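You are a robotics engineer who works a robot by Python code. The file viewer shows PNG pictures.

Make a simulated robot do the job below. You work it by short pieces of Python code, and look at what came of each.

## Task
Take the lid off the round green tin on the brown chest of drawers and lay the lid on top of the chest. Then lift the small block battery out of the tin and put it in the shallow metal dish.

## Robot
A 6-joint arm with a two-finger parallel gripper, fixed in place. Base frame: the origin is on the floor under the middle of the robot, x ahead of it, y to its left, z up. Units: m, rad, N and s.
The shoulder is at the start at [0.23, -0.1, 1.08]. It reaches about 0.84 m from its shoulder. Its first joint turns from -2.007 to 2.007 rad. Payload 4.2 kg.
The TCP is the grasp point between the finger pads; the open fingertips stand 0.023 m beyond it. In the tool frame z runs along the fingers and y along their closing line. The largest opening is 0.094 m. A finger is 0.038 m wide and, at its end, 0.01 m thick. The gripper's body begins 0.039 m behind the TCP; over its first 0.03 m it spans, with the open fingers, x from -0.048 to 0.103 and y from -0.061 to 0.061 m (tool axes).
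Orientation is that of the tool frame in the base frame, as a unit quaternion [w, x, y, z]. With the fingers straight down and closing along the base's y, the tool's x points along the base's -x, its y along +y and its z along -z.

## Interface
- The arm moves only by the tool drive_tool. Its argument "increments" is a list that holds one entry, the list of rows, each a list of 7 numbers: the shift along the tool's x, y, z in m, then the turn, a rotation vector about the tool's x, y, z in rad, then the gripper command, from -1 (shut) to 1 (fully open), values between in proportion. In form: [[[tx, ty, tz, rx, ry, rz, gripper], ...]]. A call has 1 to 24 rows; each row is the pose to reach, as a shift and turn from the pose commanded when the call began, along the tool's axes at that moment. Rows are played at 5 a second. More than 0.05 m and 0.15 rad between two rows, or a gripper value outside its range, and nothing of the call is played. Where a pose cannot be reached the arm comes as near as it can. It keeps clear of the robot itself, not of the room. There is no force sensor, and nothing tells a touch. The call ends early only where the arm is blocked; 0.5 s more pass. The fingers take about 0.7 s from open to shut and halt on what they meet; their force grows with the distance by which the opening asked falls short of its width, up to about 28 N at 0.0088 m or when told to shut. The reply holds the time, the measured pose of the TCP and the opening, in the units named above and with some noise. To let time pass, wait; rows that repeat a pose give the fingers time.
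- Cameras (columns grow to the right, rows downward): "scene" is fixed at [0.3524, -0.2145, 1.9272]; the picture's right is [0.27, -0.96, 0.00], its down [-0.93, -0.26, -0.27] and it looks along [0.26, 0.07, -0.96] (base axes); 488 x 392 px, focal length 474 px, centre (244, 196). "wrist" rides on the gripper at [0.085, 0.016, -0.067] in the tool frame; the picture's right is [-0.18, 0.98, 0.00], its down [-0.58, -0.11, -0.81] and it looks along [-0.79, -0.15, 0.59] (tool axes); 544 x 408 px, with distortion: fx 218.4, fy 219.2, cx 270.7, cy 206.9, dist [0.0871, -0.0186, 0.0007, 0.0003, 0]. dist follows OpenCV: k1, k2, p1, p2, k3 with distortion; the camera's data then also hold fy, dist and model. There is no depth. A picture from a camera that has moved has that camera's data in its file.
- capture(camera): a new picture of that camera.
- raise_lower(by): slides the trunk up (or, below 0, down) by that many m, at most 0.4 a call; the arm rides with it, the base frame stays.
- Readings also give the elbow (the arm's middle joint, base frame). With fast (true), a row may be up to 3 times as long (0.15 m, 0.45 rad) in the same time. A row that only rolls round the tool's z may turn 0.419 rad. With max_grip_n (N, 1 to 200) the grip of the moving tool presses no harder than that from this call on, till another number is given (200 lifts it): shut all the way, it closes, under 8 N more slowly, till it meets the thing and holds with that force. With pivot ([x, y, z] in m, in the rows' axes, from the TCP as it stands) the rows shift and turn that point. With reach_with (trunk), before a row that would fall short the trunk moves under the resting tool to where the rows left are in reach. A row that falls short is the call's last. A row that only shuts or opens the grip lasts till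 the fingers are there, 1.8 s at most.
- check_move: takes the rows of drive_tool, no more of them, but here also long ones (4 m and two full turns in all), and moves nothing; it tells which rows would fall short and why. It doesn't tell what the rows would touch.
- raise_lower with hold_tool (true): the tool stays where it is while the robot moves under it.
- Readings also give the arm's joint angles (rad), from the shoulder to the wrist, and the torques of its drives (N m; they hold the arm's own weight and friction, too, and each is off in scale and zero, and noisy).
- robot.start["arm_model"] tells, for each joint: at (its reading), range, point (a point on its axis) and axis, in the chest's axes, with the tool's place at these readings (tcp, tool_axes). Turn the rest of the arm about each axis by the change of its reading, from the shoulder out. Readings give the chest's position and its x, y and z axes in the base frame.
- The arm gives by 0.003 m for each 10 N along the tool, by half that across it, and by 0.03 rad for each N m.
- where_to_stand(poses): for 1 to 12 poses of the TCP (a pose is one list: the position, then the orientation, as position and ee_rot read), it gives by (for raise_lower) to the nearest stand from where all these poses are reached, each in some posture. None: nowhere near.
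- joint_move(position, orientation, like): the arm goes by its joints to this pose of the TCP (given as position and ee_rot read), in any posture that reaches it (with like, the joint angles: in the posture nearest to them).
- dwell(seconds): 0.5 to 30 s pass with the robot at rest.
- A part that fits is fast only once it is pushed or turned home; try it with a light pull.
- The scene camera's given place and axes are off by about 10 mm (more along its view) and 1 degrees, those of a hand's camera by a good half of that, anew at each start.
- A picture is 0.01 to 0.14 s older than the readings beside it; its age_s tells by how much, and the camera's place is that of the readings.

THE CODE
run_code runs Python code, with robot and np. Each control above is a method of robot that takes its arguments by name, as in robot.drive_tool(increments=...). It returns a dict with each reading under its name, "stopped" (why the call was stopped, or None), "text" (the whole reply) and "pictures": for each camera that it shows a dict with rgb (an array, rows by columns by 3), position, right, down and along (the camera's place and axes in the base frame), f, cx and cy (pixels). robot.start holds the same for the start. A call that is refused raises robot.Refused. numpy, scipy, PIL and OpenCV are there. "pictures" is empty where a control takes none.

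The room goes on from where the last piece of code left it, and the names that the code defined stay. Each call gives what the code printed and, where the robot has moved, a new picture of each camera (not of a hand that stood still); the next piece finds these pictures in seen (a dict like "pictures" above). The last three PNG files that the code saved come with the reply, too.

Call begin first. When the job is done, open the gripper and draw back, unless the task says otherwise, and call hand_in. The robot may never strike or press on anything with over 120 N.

Request:
begin()

```text
The code runs in /workdir/runs/start0.
time: 0.0
position: [0.5025, -0.3331, 1.054]
ee_rot: [0.0, 0.0, 1.0, -0.001]
grip_width: 0.0941
joint angles: [0.705, 0.202, 0.0, 2.114, 0.0, 0.826, -0.705]
joint torques: [0.06, -11.61, 0.12, -6.66, 0.04, 0.08, 0.1]
elbow: [0.3094, -0.1703, 1.4141]
trunk travel left (down, up): [-0.675, 0.315]
chest position: [0.2304, 0.0004, 1.0802]
chest axes: [[1.0, 0.0, 0.0], [0.0, 1.0, 0.0001], [0.0, -0.0001, 1.0]]
at 0 s; pictures: scene, wrist
```

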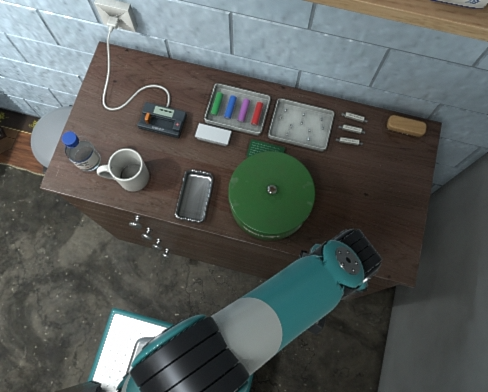

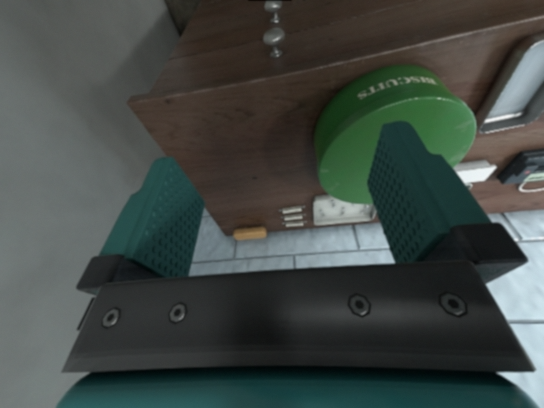

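```python
from PIL import Image
import cv2
s=robot.start
for k,v in s.items():
    if k!='pictures': print(k,v)
for c,p in s['pictures'].items():
    print(c,{k:v for k,v in p.items() if k!='rgb'})
def save(p,name,box=None,sc=3):
    im=Image.fromarray(p['rgb'])
    if box: im=im.crop(box)
    im=im.resize((int(im.width*sc),int(im.height*sc)),Image.LANCZOS); im.save(name)
save(s['pictures']['scene'],'a.png',(30,20,460,310),3.5)
save(s['pictures']['wrist'],'b.png',None,2.5)
```

```text
stopped None
text time: 0.0
position: [0.5025, -0.3331, 1.054]
ee_rot: [0.0, 0.0, 1.0, -0.001]
grip_width: 0.0941
joint angles: [0.705, 0.202, 0.0, 2.114, 0.0, 0.826, -0.705]
joint torques: [0.06, -11.61, 0.12, -6.66, 0.04, 0.08, 0.1]
elbow: [0.3094, -0.1703, 1.4141]
trunk travel left (down, up): [-0.675, 0.315]
chest position: [0.2304, 0.0004, 1.0802]
chest axes: [[1.0, 0.0, 0.0], [0.0, 1.0, 0.0001], [0.0, -0.0001, 1.0]]
time 0.0
position [0.5025, -0.3331, 1.054]
ee_rot [0.0, 0.0, 1.0, -0.001]
grip_width 0.0941
joint angles [0.705, 0.202, 0.0, 2.114, 0.0, 0.826, -0.705]
joint torques [0.06, -11.61, 0.12, -6.66, 0.04, 0.08, 0.1]
elbow [0.3094, -0.1703, 1.4141]
trunk travel left (down, up) [-0.675, 0.315]
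chest position [0.2304, 0.0004, 1.0802]
chest axes [[1.0, 0.0, 0.0], [0.0, 1.0, 0.0001], [0.0, -0.0001, 1.0]]
arm_model {'at': [0.70581, 0.20281, 0.0, 2.11359, 0.0, 0.82519, -0.70599], 'range': [[-1.95477, 1.95477], [-0.31416, 2.70526], [0.0, 0.0], [0.03491, 2.56563], [-1.46608, 1.46608], [-2.00713, 2.00713], [-3.00197, 3.00197]], 'point': [[0.0, -0.0999, -0.0999], [0.0, -0.0999, 0.0001], [0.016, -0.1136, 0.1029], [0.0808, -0.1688, 0.3354], [0.2305, -0.2964, 0.2034], [0.2731, -0.3327, 0.1518], [0.2731, -0.3327, 0.0818]], 'axis': [[0.0, -0.0001, -1.0], [0.6487, 0.7611, 0.0], [0.0, 0.0, 0.0], [0.6487, 0.7611, 0.0], [-0.5163, 0.44, -0.7348], [0.6487, 0.7611, 0.0], [0.0, 0.0, -1.0]], 'slides': [False, False, False, False, False, False, False], 'tcp': [0.2731, -0.3327, -0.0252], 'tool_axes': [[-1.0, -0.0001, 0.0], [-0.0001, 1.0, 0.0], [0.0, 0.0, -1.0]]}
scene {'position': array([ 0.3524, -0.2145,  1.9272]), 'right': array([ 0.2692, -0.9631,  0.    ]), 'down': array([-0.9275, -0.2593, -0.2694]), 'along': array([ 0.2594,  0.0725, -0.963 ]), 'f': 474.0, 'cx': 244.0, 'cy': 196.0, 'age_s': 0.071}
wrist {'position': array([ 0.4192, -0.3183,  1.1202]), 'right': array([1.832e-01, 9.831e-01, 6.000e-04]), 'down': array([ 0.5809, -0.1087,  0.8068]), 'along': array([ 0.7932, -0.1475, -0.5909]), 'f': 218.4, 'cx': 270.7, 'cy': 206.9, 'fy': 219.2, 'dist': array([ 0.0871, -0.0186,  0.0007,  0.0003,  0.    ]), 'model': 'radial', 'age_s': 0.04}
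at 0 s; pictures: a.png, b.png
```

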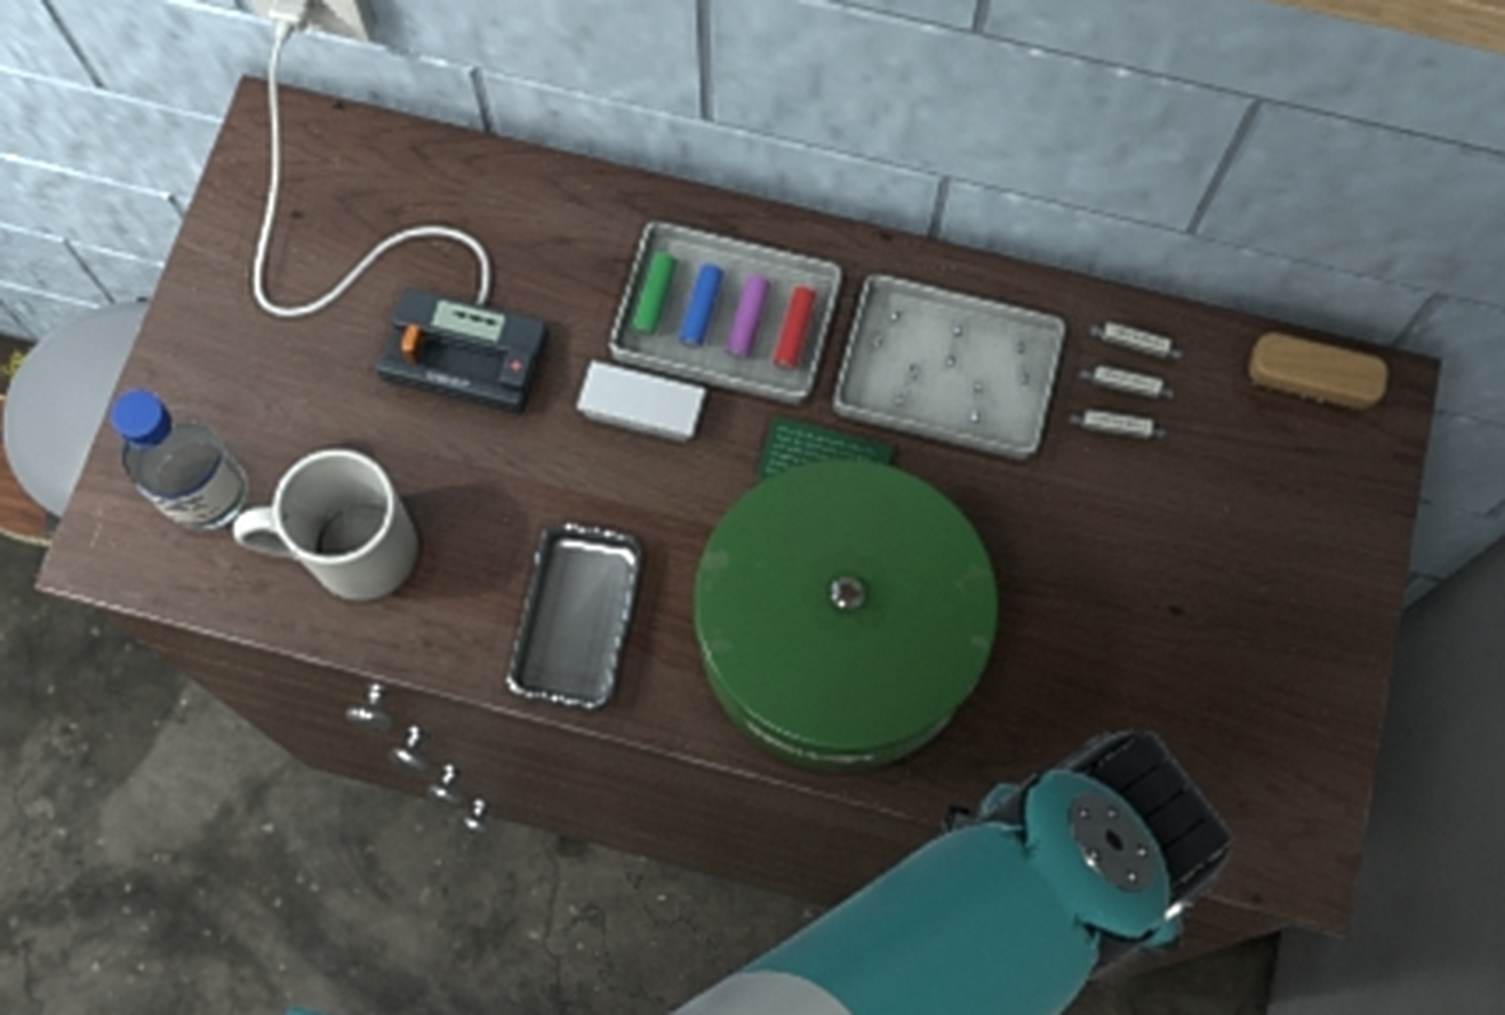

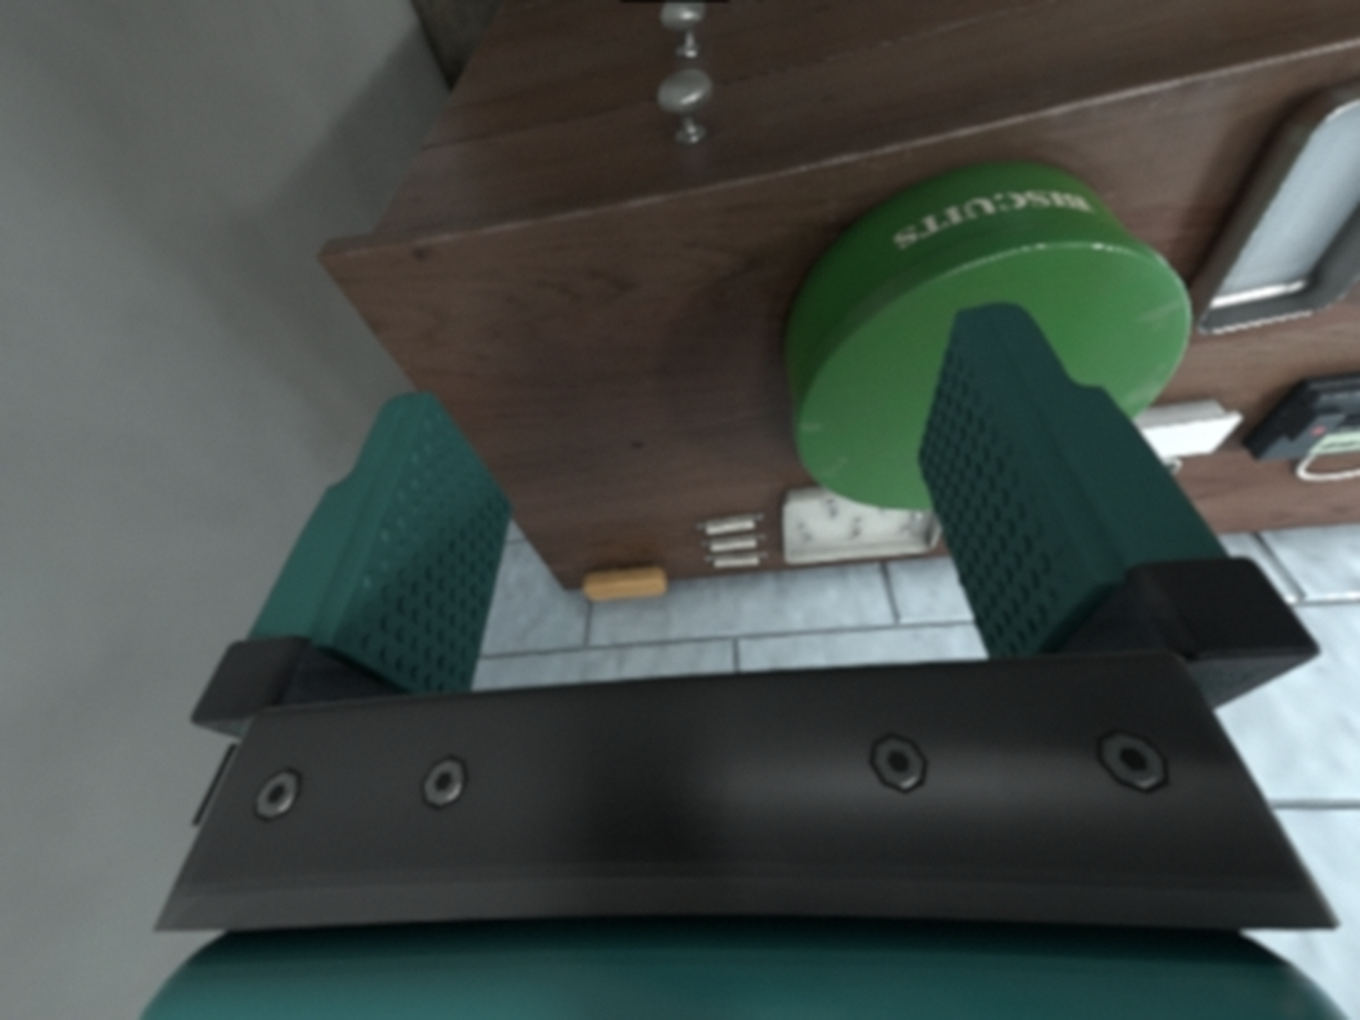

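```python
from scipy.spatial.transform import Rotation as Rot
def ray(p,u,v):
    if 'dist' in p:
        K=np.array([[p['f'],0,p['cx']],[0,p['fy'],p['cy']],[0,0,1]])
        xy=cv2.undistortPointsIter(np.array([[[u,v]]],float),K,np.array(p['dist']),None,None,(3,100,1e-9))[0,0]
    else: xy=[(u-p['cx'])/p['f'],(v-p['cy'])/p['f']]
    d=xy[0]*np.array(p['right'])+xy[1]*np.array(p['down'])+np.array(p['along'])
    return np.array(p['position']),d/np.linalg.norm(d)
def proj(p,X):
    d=np.atleast_2d(X)-p['position']
    z=d@p['along']; x=d@p['right']/z; y=d@p['down']/z
    if 'dist' in p:
        k1,k2,p1,p2,k3=p['dist']; r2=x*x+y*y; g=1+k1*r2+k2*r2*r2
        x,y=x*g+2*p1*x*y+p2*(r2+2*x*x), y*g+p1*(r2+2*y*y)+2*p2*x*y
    return np.stack([p['f']*x+p['cx'],p.get('fy',p['f'])*y+p['cy']],1)
def onz(p,u,v,z):
    o,d=ray(p,u,v); return o+d*(z-o[2])/d[2]
def tri(*obs):
    A=np.zeros((3,3));b=np.zeros(3);R=[ray(*o) for o in obs]
    for o,d in R:
        M=np.eye(3)-np.outer(d,d);A+=M;b+=M@o
    X=np.linalg.solve(A,b)
    return X.round(4),[round(float(np.linalg.norm(np.cross(X-o,d))),4) for o,d in R]
S0=s['pictures']['scene'];W0=s['pictures']['wrist']
sa=lambda u,v:(S0,u/3.5+30-.5,v/3.5+20-.5)
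wa=lambda u,v:(W0,u/2.5-.5,v/2.5-.5)
print('FR corner',tri(sa(1350,937),wa(320,258)))
print('BR corner',tri(sa(1440,360),wa(568,590)))
print('knot',tri(sa(1177,609),wa(636,444)))
print('knot2',tri(sa(1257,899),wa(420,255)))
print('fuse',tri(sa(1118,424),wa(730,525)))
for z in (0.85,0.88):
  print(z)
  for n,uv in dict(FL=(37,588),BL=(245,76),FR=(1350,937),BR=(1440,360),dish=(577,617),fuse=(1118,424),brush=(1318,372)).items(): print(n,onz(*sa(*uv),z).round(3))
```

```text
FR corner (array([ 0.5613, -0.5796,  0.7755]), [0.0078, 0.0078])
BR corner (array([ 0.9922, -0.5683,  0.7849]), [0.0027, 0.0027])
knot (array([ 0.7458, -0.4173,  0.7934]), [0.0018, 0.0018])
knot2 (array([ 0.5649, -0.5097,  0.7892]), [0.0062, 0.0062])
fuse (array([ 0.8695, -0.3484,  0.8   ]), [0.0003, 0.0003])
0.85
FL [0.533 0.338 0.85 ]
BL [0.944 0.34  0.85 ]
FR [ 0.542 -0.56   0.85 ]
BR [ 0.955 -0.551  0.85 ]
dish [ 0.612 -0.02   0.85 ]
fuse [ 0.847 -0.342  0.85 ]
brush [ 0.923 -0.469  0.85 ]
0.88
FL [0.528 0.323 0.88 ]
BL [0.927 0.325 0.88 ]
FR [ 0.536 -0.55   0.88 ]
BR [ 0.938 -0.541  0.88 ]
dish [ 0.604 -0.026  0.88 ]
fuse [ 0.833 -0.339  0.88 ]
brush [ 0.907 -0.462  0.88 ]
at 0 s; pictures: none, as the robot has not moved
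```

```python
def q2R(q): return Rot.from_quat([q[1],q[2],q[3],q[0]])
def R2q(R): x=R.as_quat(); return [x[3],x[0],x[1],x[2]]
DOWN=q2R([0,0,1,0])
def ori(yaw=0,pitch=0):
    # yaw about base z (deg); pitch>0: fingers lean to point forward (+x)
    return Rot.from_euler('z',yaw,degrees=True)*Rot.from_euler('y',-pitch,degrees=True)*DOWN
cmd={'p':np.array([0.5030,-0.3327,1.055]),'R':DOWN,'g':1.0}
last=s
def show(r):
    print('t',r['time'],'p',r['position'],'q',r['ee_rot'],'w',r['grip_width'],'stop',r['stopped'],'\n  j',r['joint angles'],'tq',r['joint torques'])
def rows_to(p,R,g,step,rstep,nmin=1):
    dp=cmd['R'].inv().apply(np.array(p)-cmd['p']); rv=(cmd['R'].inv()*R).as_rotvec()
    n=int(max(nmin,np.ceil(np.linalg.norm(dp)/step),np.ceil(np.linalg.norm(rv)/rstep)))
    return dp,rv,n
def move(p=None,R=None,g=None,step=0.025,rstep=0.1,quiet=False,**kw):
    global last
    p=cmd['p'].copy() if p is None else np.array(p,float); R=cmd['R'] if R is None else R; g=cmd['g'] if g is None else g
    while True:
        dp,rv,n=rows_to(p,R,g,step,rstep)
        m=min(n,24)
        rows=[[*map(float,dp*(i+1)/n),*map(float,rv*(i+1)/n),float(g)] for i in range(m)]
        r=robot.drive_tool(increments=[rows],**kw); last=r
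        cmd['p']=cmd['p']+cmd['R'].apply(dp*m/n); cmd['R']=cmd['R']*Rot.from_rotvec(rv*m/n); cmd['g']=g
        if r['stopped'] or np.linalg.norm(np.array(r['position'])-cmd['p'])>0.008:
            print('!!',r['text'],cmd['p']); cmd['p']=np.array(r['position']);cmd['R']=q2R(r['ee_rot']); break
        if m==n: break
    if not quiet: show(r)
    return r
def check(p,R):
    dp,rv,n=rows_to(p,R,1,0.05,0.15); n=min(n,24)
    rows=[[*map(float,dp*(i+1)/n),*map(float,rv*(i+1)/n),float(cmd['g'])] for i in range(n)]
    print(robot.check_move(increments=[rows])['text'])
def cap(c): return robot.capture(camera=c)['pictures'][c]
print(onz(*sa(847,592),0.90),onz(*sa(847,603),0.875),onz(*sa(695,603),0.875),onz(*sa(998,603),0.875))
check([0.55,-0.19,1.04],DOWN)
move([0.55,-0.19,1.04])
W1=cap('wrist');S1=cap('scene')
save(W1,'b.png',None,2.5)
```

```text
[ 0.66245482 -0.19237873  0.9       ] [ 0.66267417 -0.1937657   0.875     ] [ 0.63565788 -0.09711119  0.875     ] [ 0.68951273 -0.28978433  0.875     ]
every row is in reach
t 1.9 p [0.5497, -0.1874, 1.0385] q [0.0, 0.0, 1.0, -0.002] w 0.0941 stop None 
  j [0.269, 0.168, 0.0, 2.225, 0.002, 0.749, -0.271] tq [0.95, -10.98, 0.2, -6.3, -0.03, 0.17, -0.01]
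at 2 s; pictures: scene, wrist, b.png
```

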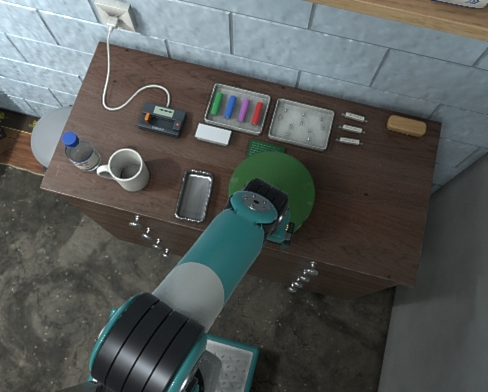

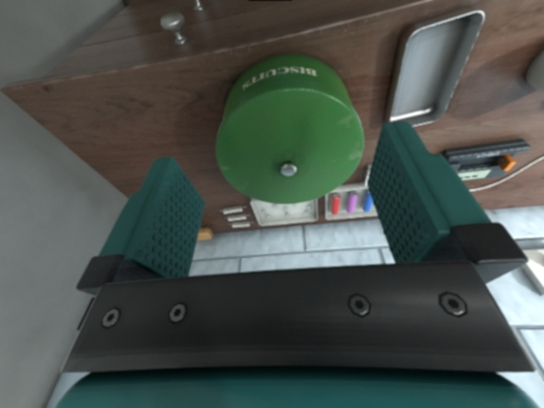

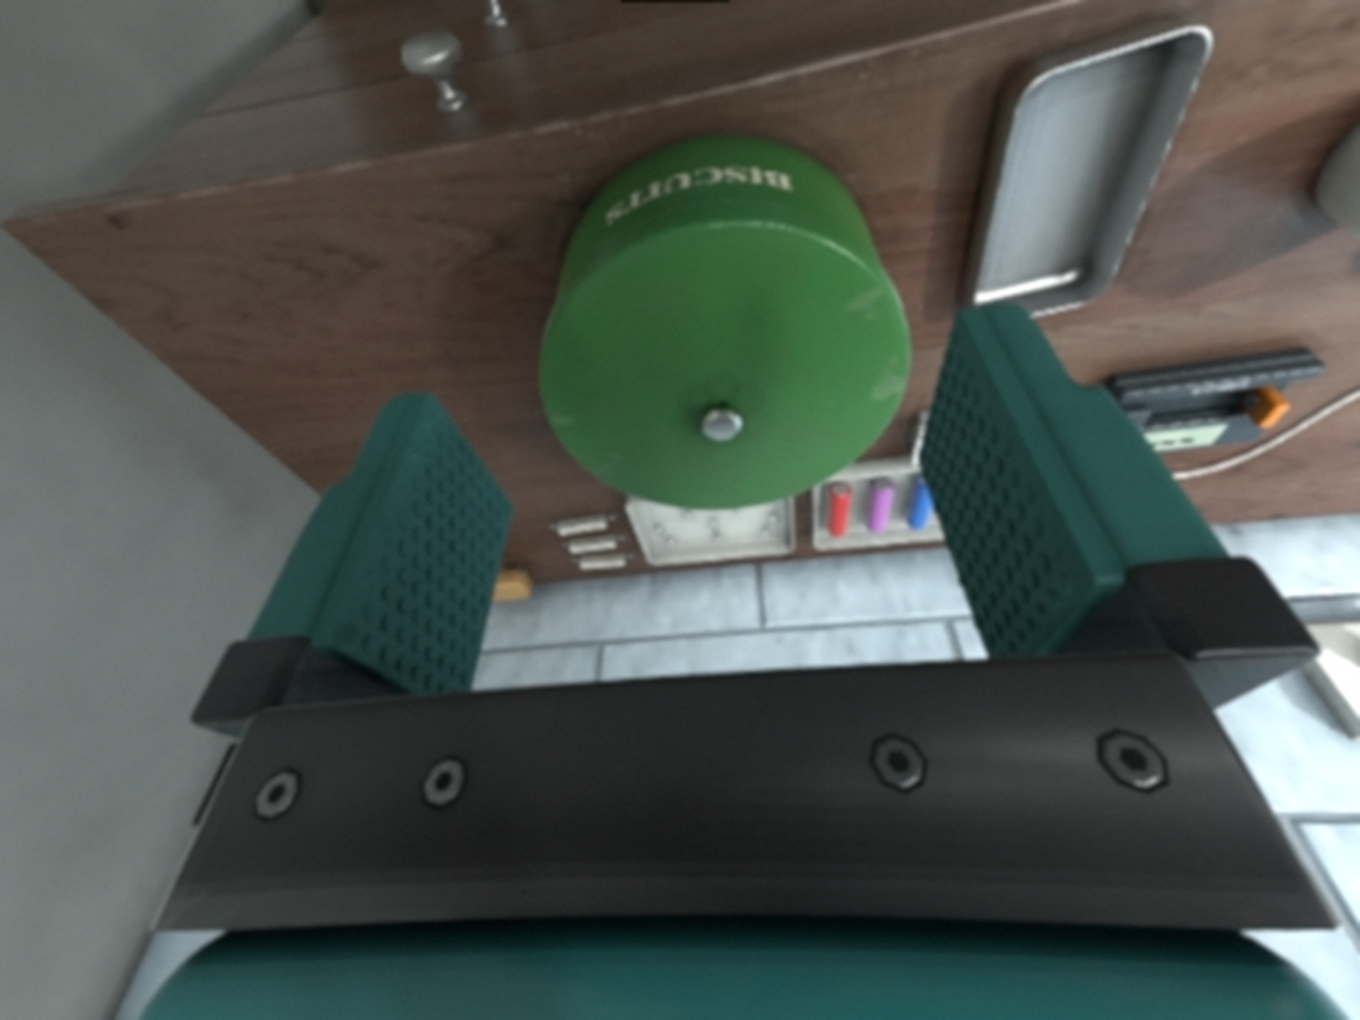

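```python
w=lambda W,u,v,sc=2.5:(W,u/sc-.5,v/sc-.5)
print('knob',tri(sa(847,592),w(W1,721,424)))
print('fuse',tri(w(W0,730,525),w(W1,582,526)))
print('knot2',tri(w(W0,420,255),w(W1,116,220)))
print('FR',tri(w(W0,320,258),w(W1,4,222)))
show(robot.dwell(seconds=0.5))
move([0.56,-0.19,0.985]); r=robot.dwell(seconds=0.5);show(r)
W2=cap('wrist'); save(W2,'a.png',None,2.5)
move([0.65,-0.19,0.985]); r=robot.dwell(seconds=0.5);show(r)
W3=cap('wrist'); save(W3,'b.png',None,2.5)
```

```text
knob (array([ 0.6628, -0.1904,  0.8998]), [0.002, 0.002])
fuse (array([ 0.8838, -0.3496,  0.789 ]), [0.0008, 0.0008])
knot2 (array([ 0.5702, -0.5079,  0.7831]), [0.0019, 0.0019])
FR (array([ 0.5628, -0.5693,  0.7819]), [0.0022, 0.0022])
t 2.4 p [0.5496, -0.1878, 1.0385] q [0.0, 0.0, 1.0, -0.001] w 0.0941 stop None 
  j [0.272, 0.168, 0.0, 2.225, 0.0, 0.749, -0.272] tq [0.61, -10.94, 0.17, -6.23, -0.04, 0.14, 0.01]
t 3.5 p [0.5589, -0.1891, 0.9847] q [0.0, 0.0, 1.0, -0.001] w 0.0941 stop None 
  j [0.269, 0.311, 0.0, 2.257, 0.0, 0.576, -0.269] tq [-0.34, -12.37, 0.01, -4.91, -0.01, -0.03, 0.06]
t 4.0 p [0.5591, -0.1887, 0.9844] q [0.0, 0.0, 1.0, -0.001] w 0.0941 stop None 
  j [0.267, 0.311, 0.0, 2.257, 0.0, 0.574, -0.267] tq [-0.21, -13.05, -0.18, -4.92, 0.08, 0.04, 0.06]
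t 5.1 p [0.6497, -0.1904, 0.9851] q [-0.003, 0.0, 1.0, 0.001] w 0.0941 stop None 
  j [0.209, 0.492, 0.0, 1.93, 0.0, 0.723, -0.209] tq [0.66, -15.98, 0.25, -6.13, -0.03, -0.03, 0.06]
t 5.6 p [0.6493, -0.1905, 0.9852] q [0.0, 0.0, 1.0, 0.0] w 0.0941 stop None 
  j [0.211, 0.49, 0.0, 1.934, 0.0, 0.717, -0.211] tq [0.05, -16.39, 0.28, -6.03, -0.01, 0.0, 0.07]
at 6 s; pictures: scene, wrist, a.png, b.png
```

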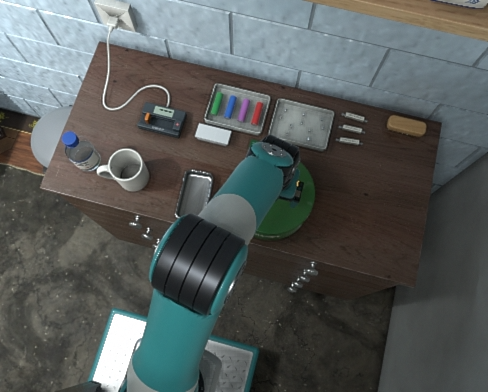

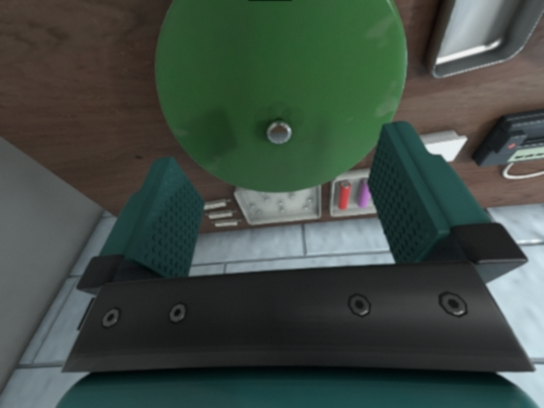

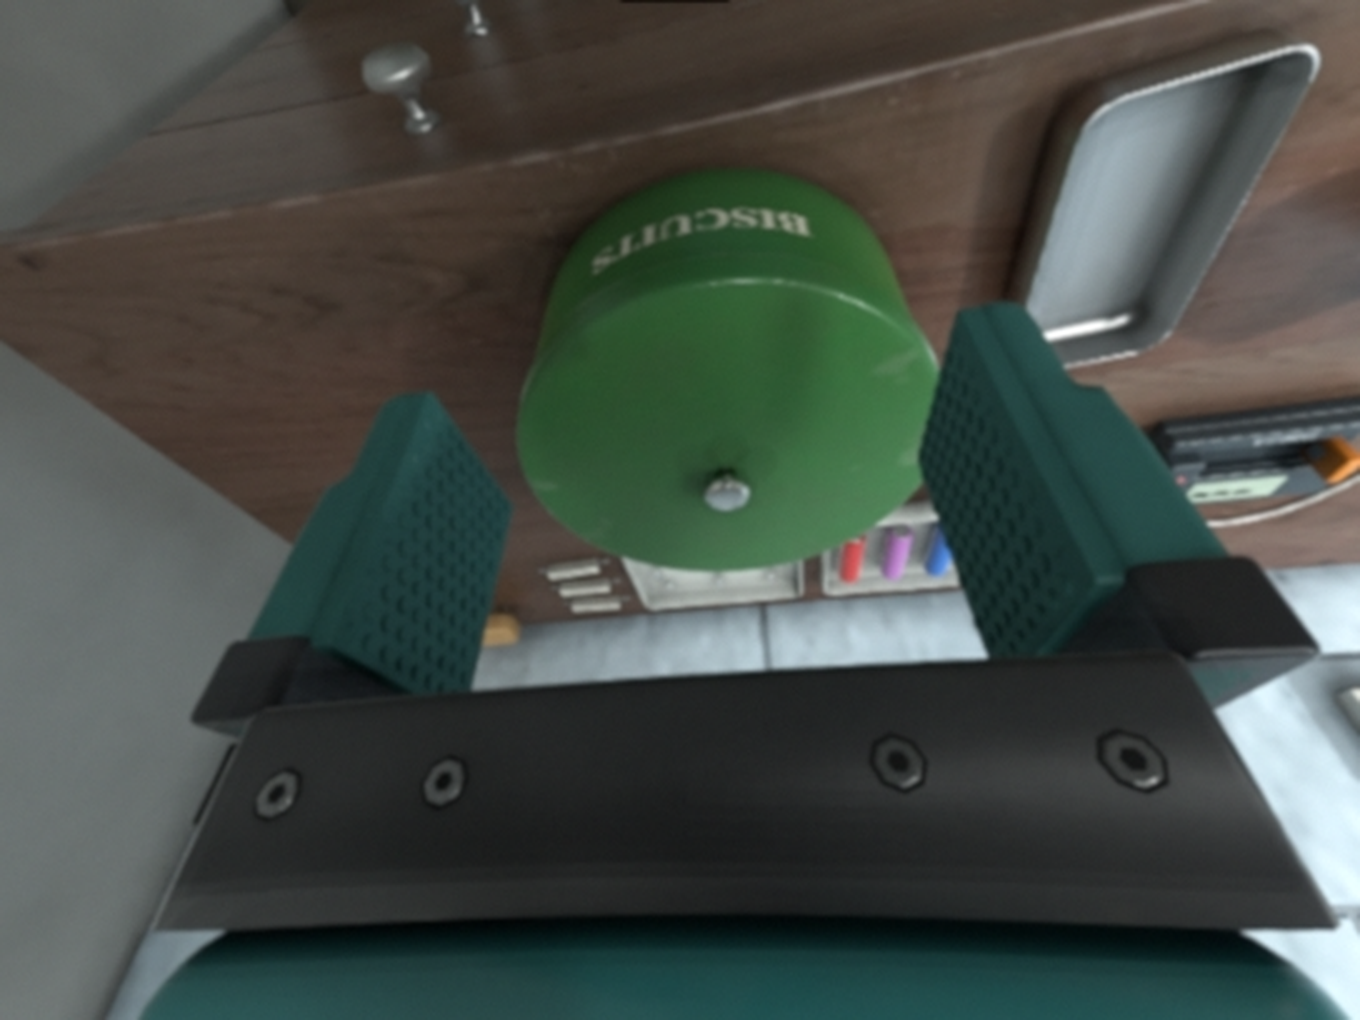

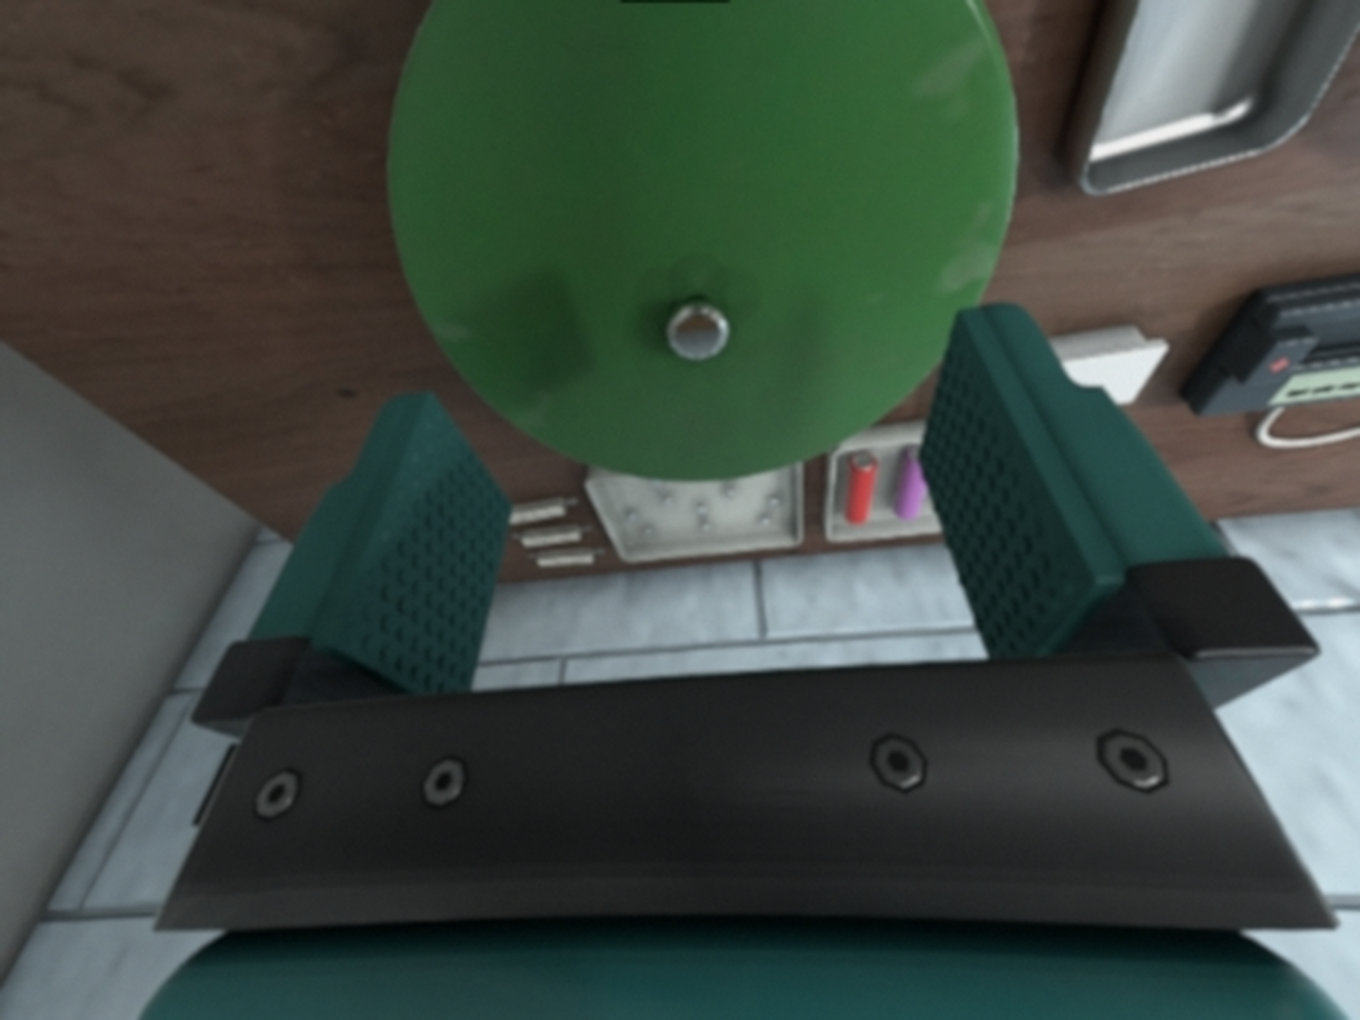

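```python
print('knob',tri(w(W1,721,424),w(W2,727,493),w(W3,698,333)))
move([0.66,-0.19,0.985],ori(50)); r=robot.dwell(seconds=0.5);show(r)
W4=cap('wrist'); save(W4,'a.png',None,2.5)
move([0.66,-0.19,0.985],ori(-50)); r=robot.dwell(seconds=0.5);show(r)
W5=cap('wrist'); save(W5,'b.png',None,2.5)
```

```text
knob (array([ 0.684 , -0.1902,  0.8809]), [0.0018, 0.0017, 0.0012])
t 7.7 p [0.6609, -0.1909, 0.9854] q [-0.001, -0.422, 0.906, 0.002] w 0.0941 stop None 
  j [0.208, 0.517, 0.0, 1.887, -0.002, 0.742, -1.079] tq [-0.67, -16.13, -0.29, -5.97, 0.06, -0.08, 0.03]
t 8.2 p [0.6611, -0.1907, 0.9852] q [-0.001, -0.421, 0.907, 0.001] w 0.0941 stop None 
  j [0.208, 0.517, 0.0, 1.885, -0.002, 0.742, -1.075] tq [0.36, -16.35, 0.14, -6.39, 0.02, 0.03, 0.06]
t 12.3 p [0.6604, -0.1905, 0.9855] q [0.0, 0.423, 0.906, 0.001] w 0.0941 stop None 
  j [0.208, 0.515, 0.0, 1.888, -0.002, 0.738, 0.665] tq [0.36, -16.02, 0.08, -6.29, -0.06, 0.06, 0.11]
t 12.8 p [0.6605, -0.1905, 0.9854] q [0.0, 0.423, 0.906, 0.001] w 0.0941 stop None 
  j [0.208, 0.515, 0.0, 1.888, -0.003, 0.738, 0.665] tq [0.1, -16.62, 0.12, -6.34, 0.05, 0.01, 0.02]
at 13 s; pictures: scene, wrist, a.png, b.png
```

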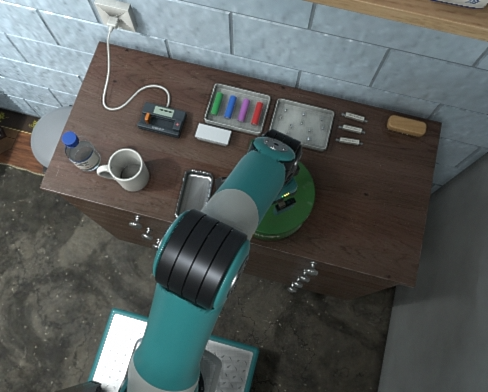

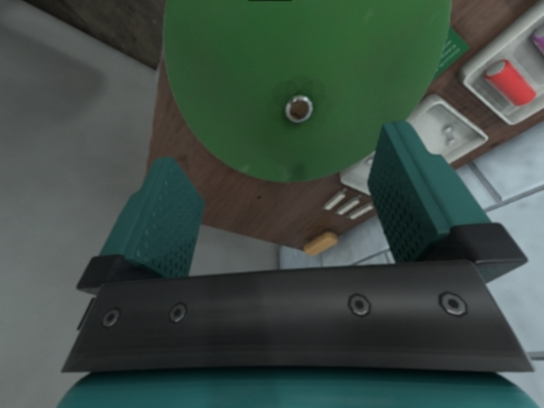

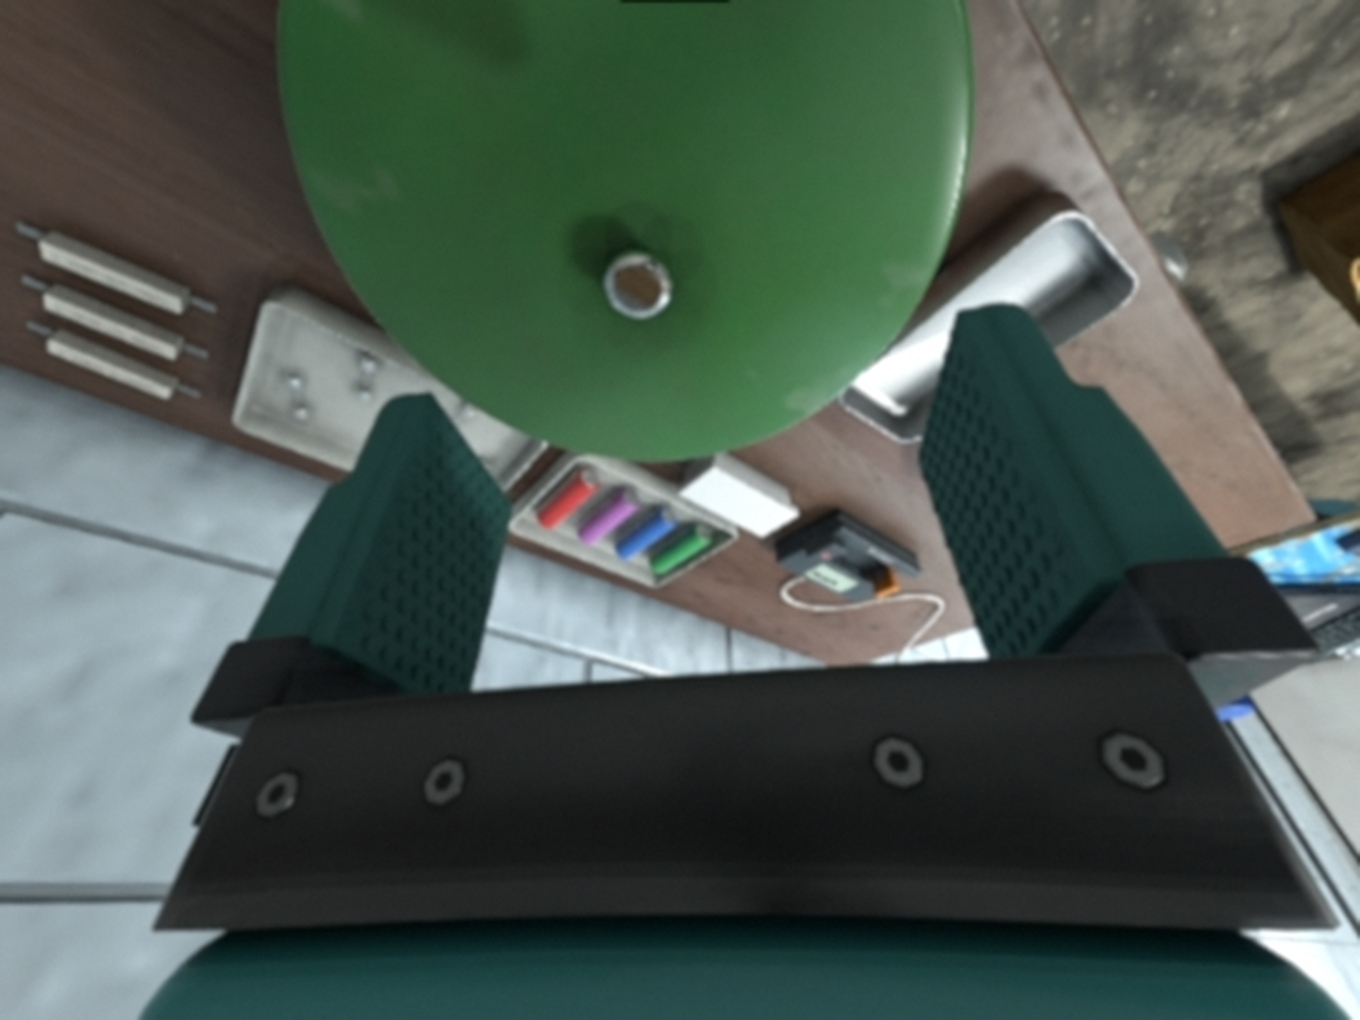

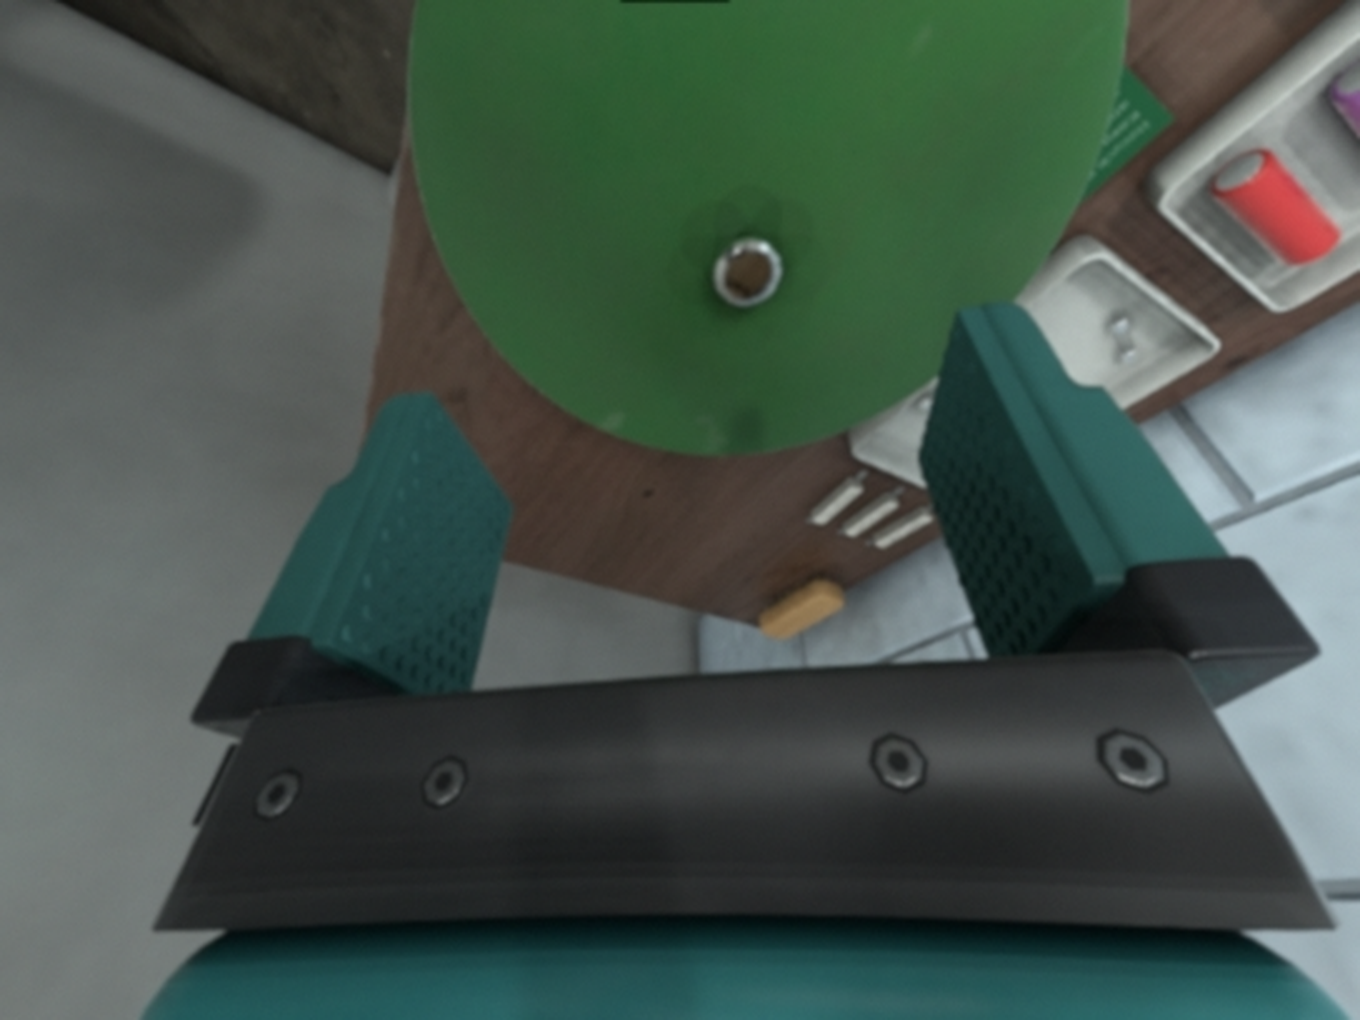

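```python
from scipy.optimize import least_squares
def corr(p,x):
    q=dict(p); B=np.stack([p['right'],p['down'],p['along']],1)
    U,_,Vt=np.linalg.svd(B);B=U@Vt
    q['position']=np.array(p['position'])+B@x[:3]
    B=B@Rot.from_rotvec(x[3:6]).as_matrix(); q['right'],q['down'],q['along']=B.T
    return q
pts={
'knob':[w(W1,721,424),w(W2,727,493),w(W3,698,333),w(W4,638,286),w(W5,748,272),sa(847,592)],
'f1':[w(W0,730,525),w(W1,582,526),w(W2,574,570),w(W4,114,273),w(W5,836,501),sa(1118,424)],
'f2':[w(W0,732,545),w(W1,593,546),w(W2,585,590),w(W3,551,537),w(W4,112,323),w(W5,871,514),sa(1128,381)],
'f3':[w(W0,736,562),w(W1,602,564),w(W2,595,606),w(W3,565,557),w(W4,111,364),w(W5,902,528),sa(1138,339)],
'knot':[w(W0,636,444),w(W3,347,393),w(W5,648,493),sa(1177,609)],
'knot2':[w(W0,420,255),w(W1,116,220),w(W2,28,262),sa(1257,899)],
'FR':[w(W0,320,258),w(W1,4,222),sa(1350,937)],
'plus':[w(W0,1318,430),w(W2,1182,481),w(W3,1279,364),w(W4,826,556),sa(516,365)],
'red':[w(W1,839,511),w(W2,852,560),w(W3,860,490),w(W4,566,500),w(W5,1277,207),sa(794,327)],
}
rim=[w(W1,541,375),w(W1,910,350),w(W1,720,507),w(W1,745,223),w(W1,850,256),w(W1,620,492),
 w(W2,518,435),w(W2,745,281),w(W2,720,570),w(W2,850,302),w(W2,620,555),
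 w(W3,388,175),w(W3,710,480),w(W3,1017,140),w(W3,430,0),w(W3,590,463),
 w(W4,279,40),w(W4,660,461),w(W4,843,393),w(W4,385,330),
 w(W5,410,80),w(W5,725,456),w(W5,1128,15),w(W5,1015,300),w(W5,850,430),
 sa(695,600),sa(998,603),sa(847,461),sa(847,753)]
names=list(pts)
def C(p,x): return corr(p,x[:6] if 'dist' in p else x[6:12])
def res(x):
    r=[x[:3]/0.004,x[3:6]/0.007,x[6:9]/0.008,x[9:12]/0.012]
    for i,n in enumerate(names):
        X=x[16+3*i:19+3*i]
        for p,u,v in pts[n]: r.append((proj(C(p,x),X)[0]-[u,v])/0.7)
    for p,u,v in rim:
        P=onz(C(p,x),u,v,x[14]); d=np.linalg.norm(P-p['position'])
        r.append([(np.linalg.norm(P[:2]-x[12:14])-x[15])/(d/p['f']*1.2)])
    return np.concatenate(r)
x0=np.concatenate([np.zeros(12),[0.68,-0.19,0.86,0.1]]+[tri(*pts[n])[0] for n in names])
o=least_squares(res,x0,loss='soft_l1');XC=o.x
sd=np.sqrt(np.diag(np.linalg.inv(o.jac.T@o.jac)))
np.set_printoptions(precision=4,suppress=True,linewidth=150)
print(XC[:6],XC[6:12],'rim',XC[12:16],sd[12:16],np.sqrt(np.mean(o.fun**2)))
for i,n in enumerate(names): print(n,XC[16+3*i:19+3*i],sd[16+3*i:19+3*i])
save(W2,'a.png',(260,165,320,220),14)
```

```text
[-0.0042  0.0044  0.003  -0.0076  0.0069 -0.0025] [ 0.002  -0.0037  0.0159  0.014   0.0043  0.0118] rim [ 0.684  -0.1934  0.8756  0.0985] [0.001  0.0006 0.0065 0.0007] 0.8964574498013006
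knob [ 0.6849 -0.1935  0.8903] [0.0006 0.0005 0.0064]
f1 [ 0.89   -0.3517  0.7954] [0.0024 0.0016 0.0068]
f2 [ 0.9262 -0.3521  0.7954] [0.0028 0.0017 0.0068]
f3 [ 0.9604 -0.352   0.7954] [0.0028 0.0018 0.0068]
knot [ 0.765  -0.4207  0.7874] [0.0016 0.0018 0.0067]
knot2 [ 0.577  -0.5088  0.792 ] [0.0016 0.0019 0.0067]
FR [ 0.5717 -0.5749  0.7824] [0.002  0.0031 0.0072]
plus [0.8107 0.0804 0.8212] [0.0025 0.0025 0.0067]
red [ 0.8995 -0.1054  0.8023] [0.0038 0.0012 0.0072]
at 13 s; pictures: a.png
```

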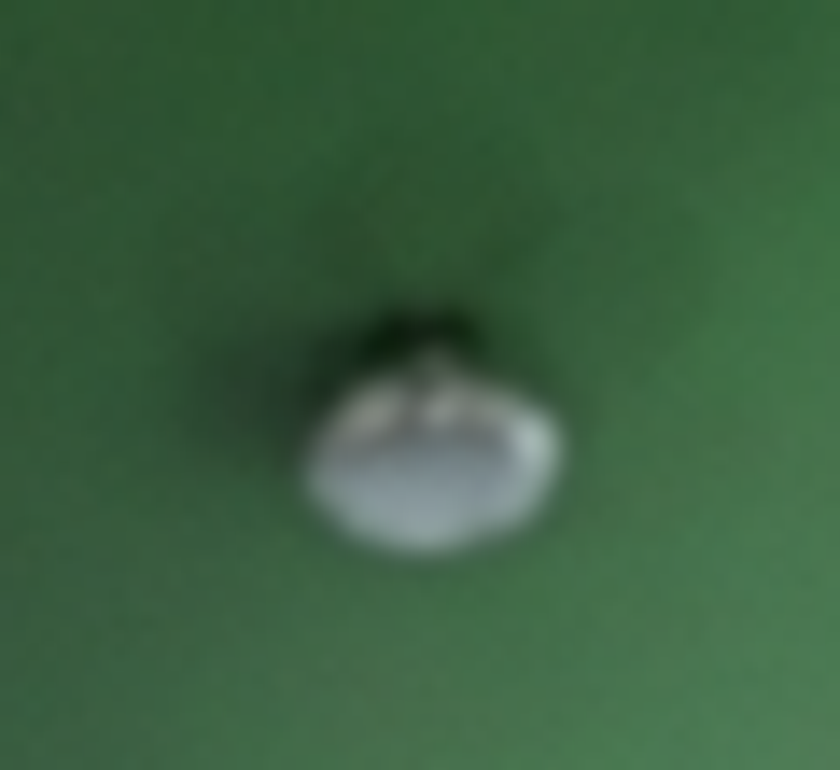

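```python
move([0.66,-0.19,0.985],ori(0),quiet=True)
check([0.62,-0.19,0.96],ori(0,32))
move([0.62,-0.19,0.96],ori(0,32)); r=robot.dwell(seconds=0.5);show(r)
W6=cap('wrist'); save(W6,'a.png',None,2.5)
check([0.68,-0.19,0.99],ori(0,-30))
move([0.68,-0.19,0.99],ori(0,-30)); r=robot.dwell(seconds=0.5);show(r)
W7=cap('wrist'); save(W7,'b.png',None,2.5)
```

```text
every row is in reach
t 16.4 p [0.6204, -0.1896, 0.9609] q [0.275, -0.001, 0.961, 0.001] w 0.0941 stop None 
  j [0.339, 0.396, 0.0, 2.393, -0.18, -0.175, -0.323] tq [0.28, -13.4, -0.06, -4.46, -0.5, -0.49, -0.02]
t 16.9 p [0.6205, -0.1897, 0.9608] q [0.274, -0.001, 0.962, 0.001] w 0.0941 stop None 
  j [0.339, 0.396, 0.0, 2.391, -0.18, -0.171, -0.323] tq [0.12, -12.47, 0.02, -4.73, -0.35, -0.48, 0.09]
every row is in reach
t 19.6 p [0.6802, -0.1893, 0.9892] q [-0.259, 0.001, 0.966, 0.0] w 0.0941 stop None 
  j [0.106, 0.815, 0.0, 1.389, 0.436, 1.447, -0.524] tq [0.01, -20.42, 0.11, -6.51, 0.38, 0.55, 0.03]
t 20.1 p [0.68, -0.1891, 0.9889] q [-0.259, 0.0, 0.966, -0.001] w 0.0941 stop None 
  j [0.105, 0.815, 0.0, 1.391, 0.44, 1.445, -0.529] tq [0.05, -21.18, -0.23, -6.41, 0.49, 0.48, -0.04]
at 20 s; pictures: scene, wrist, a.png, b.png
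```

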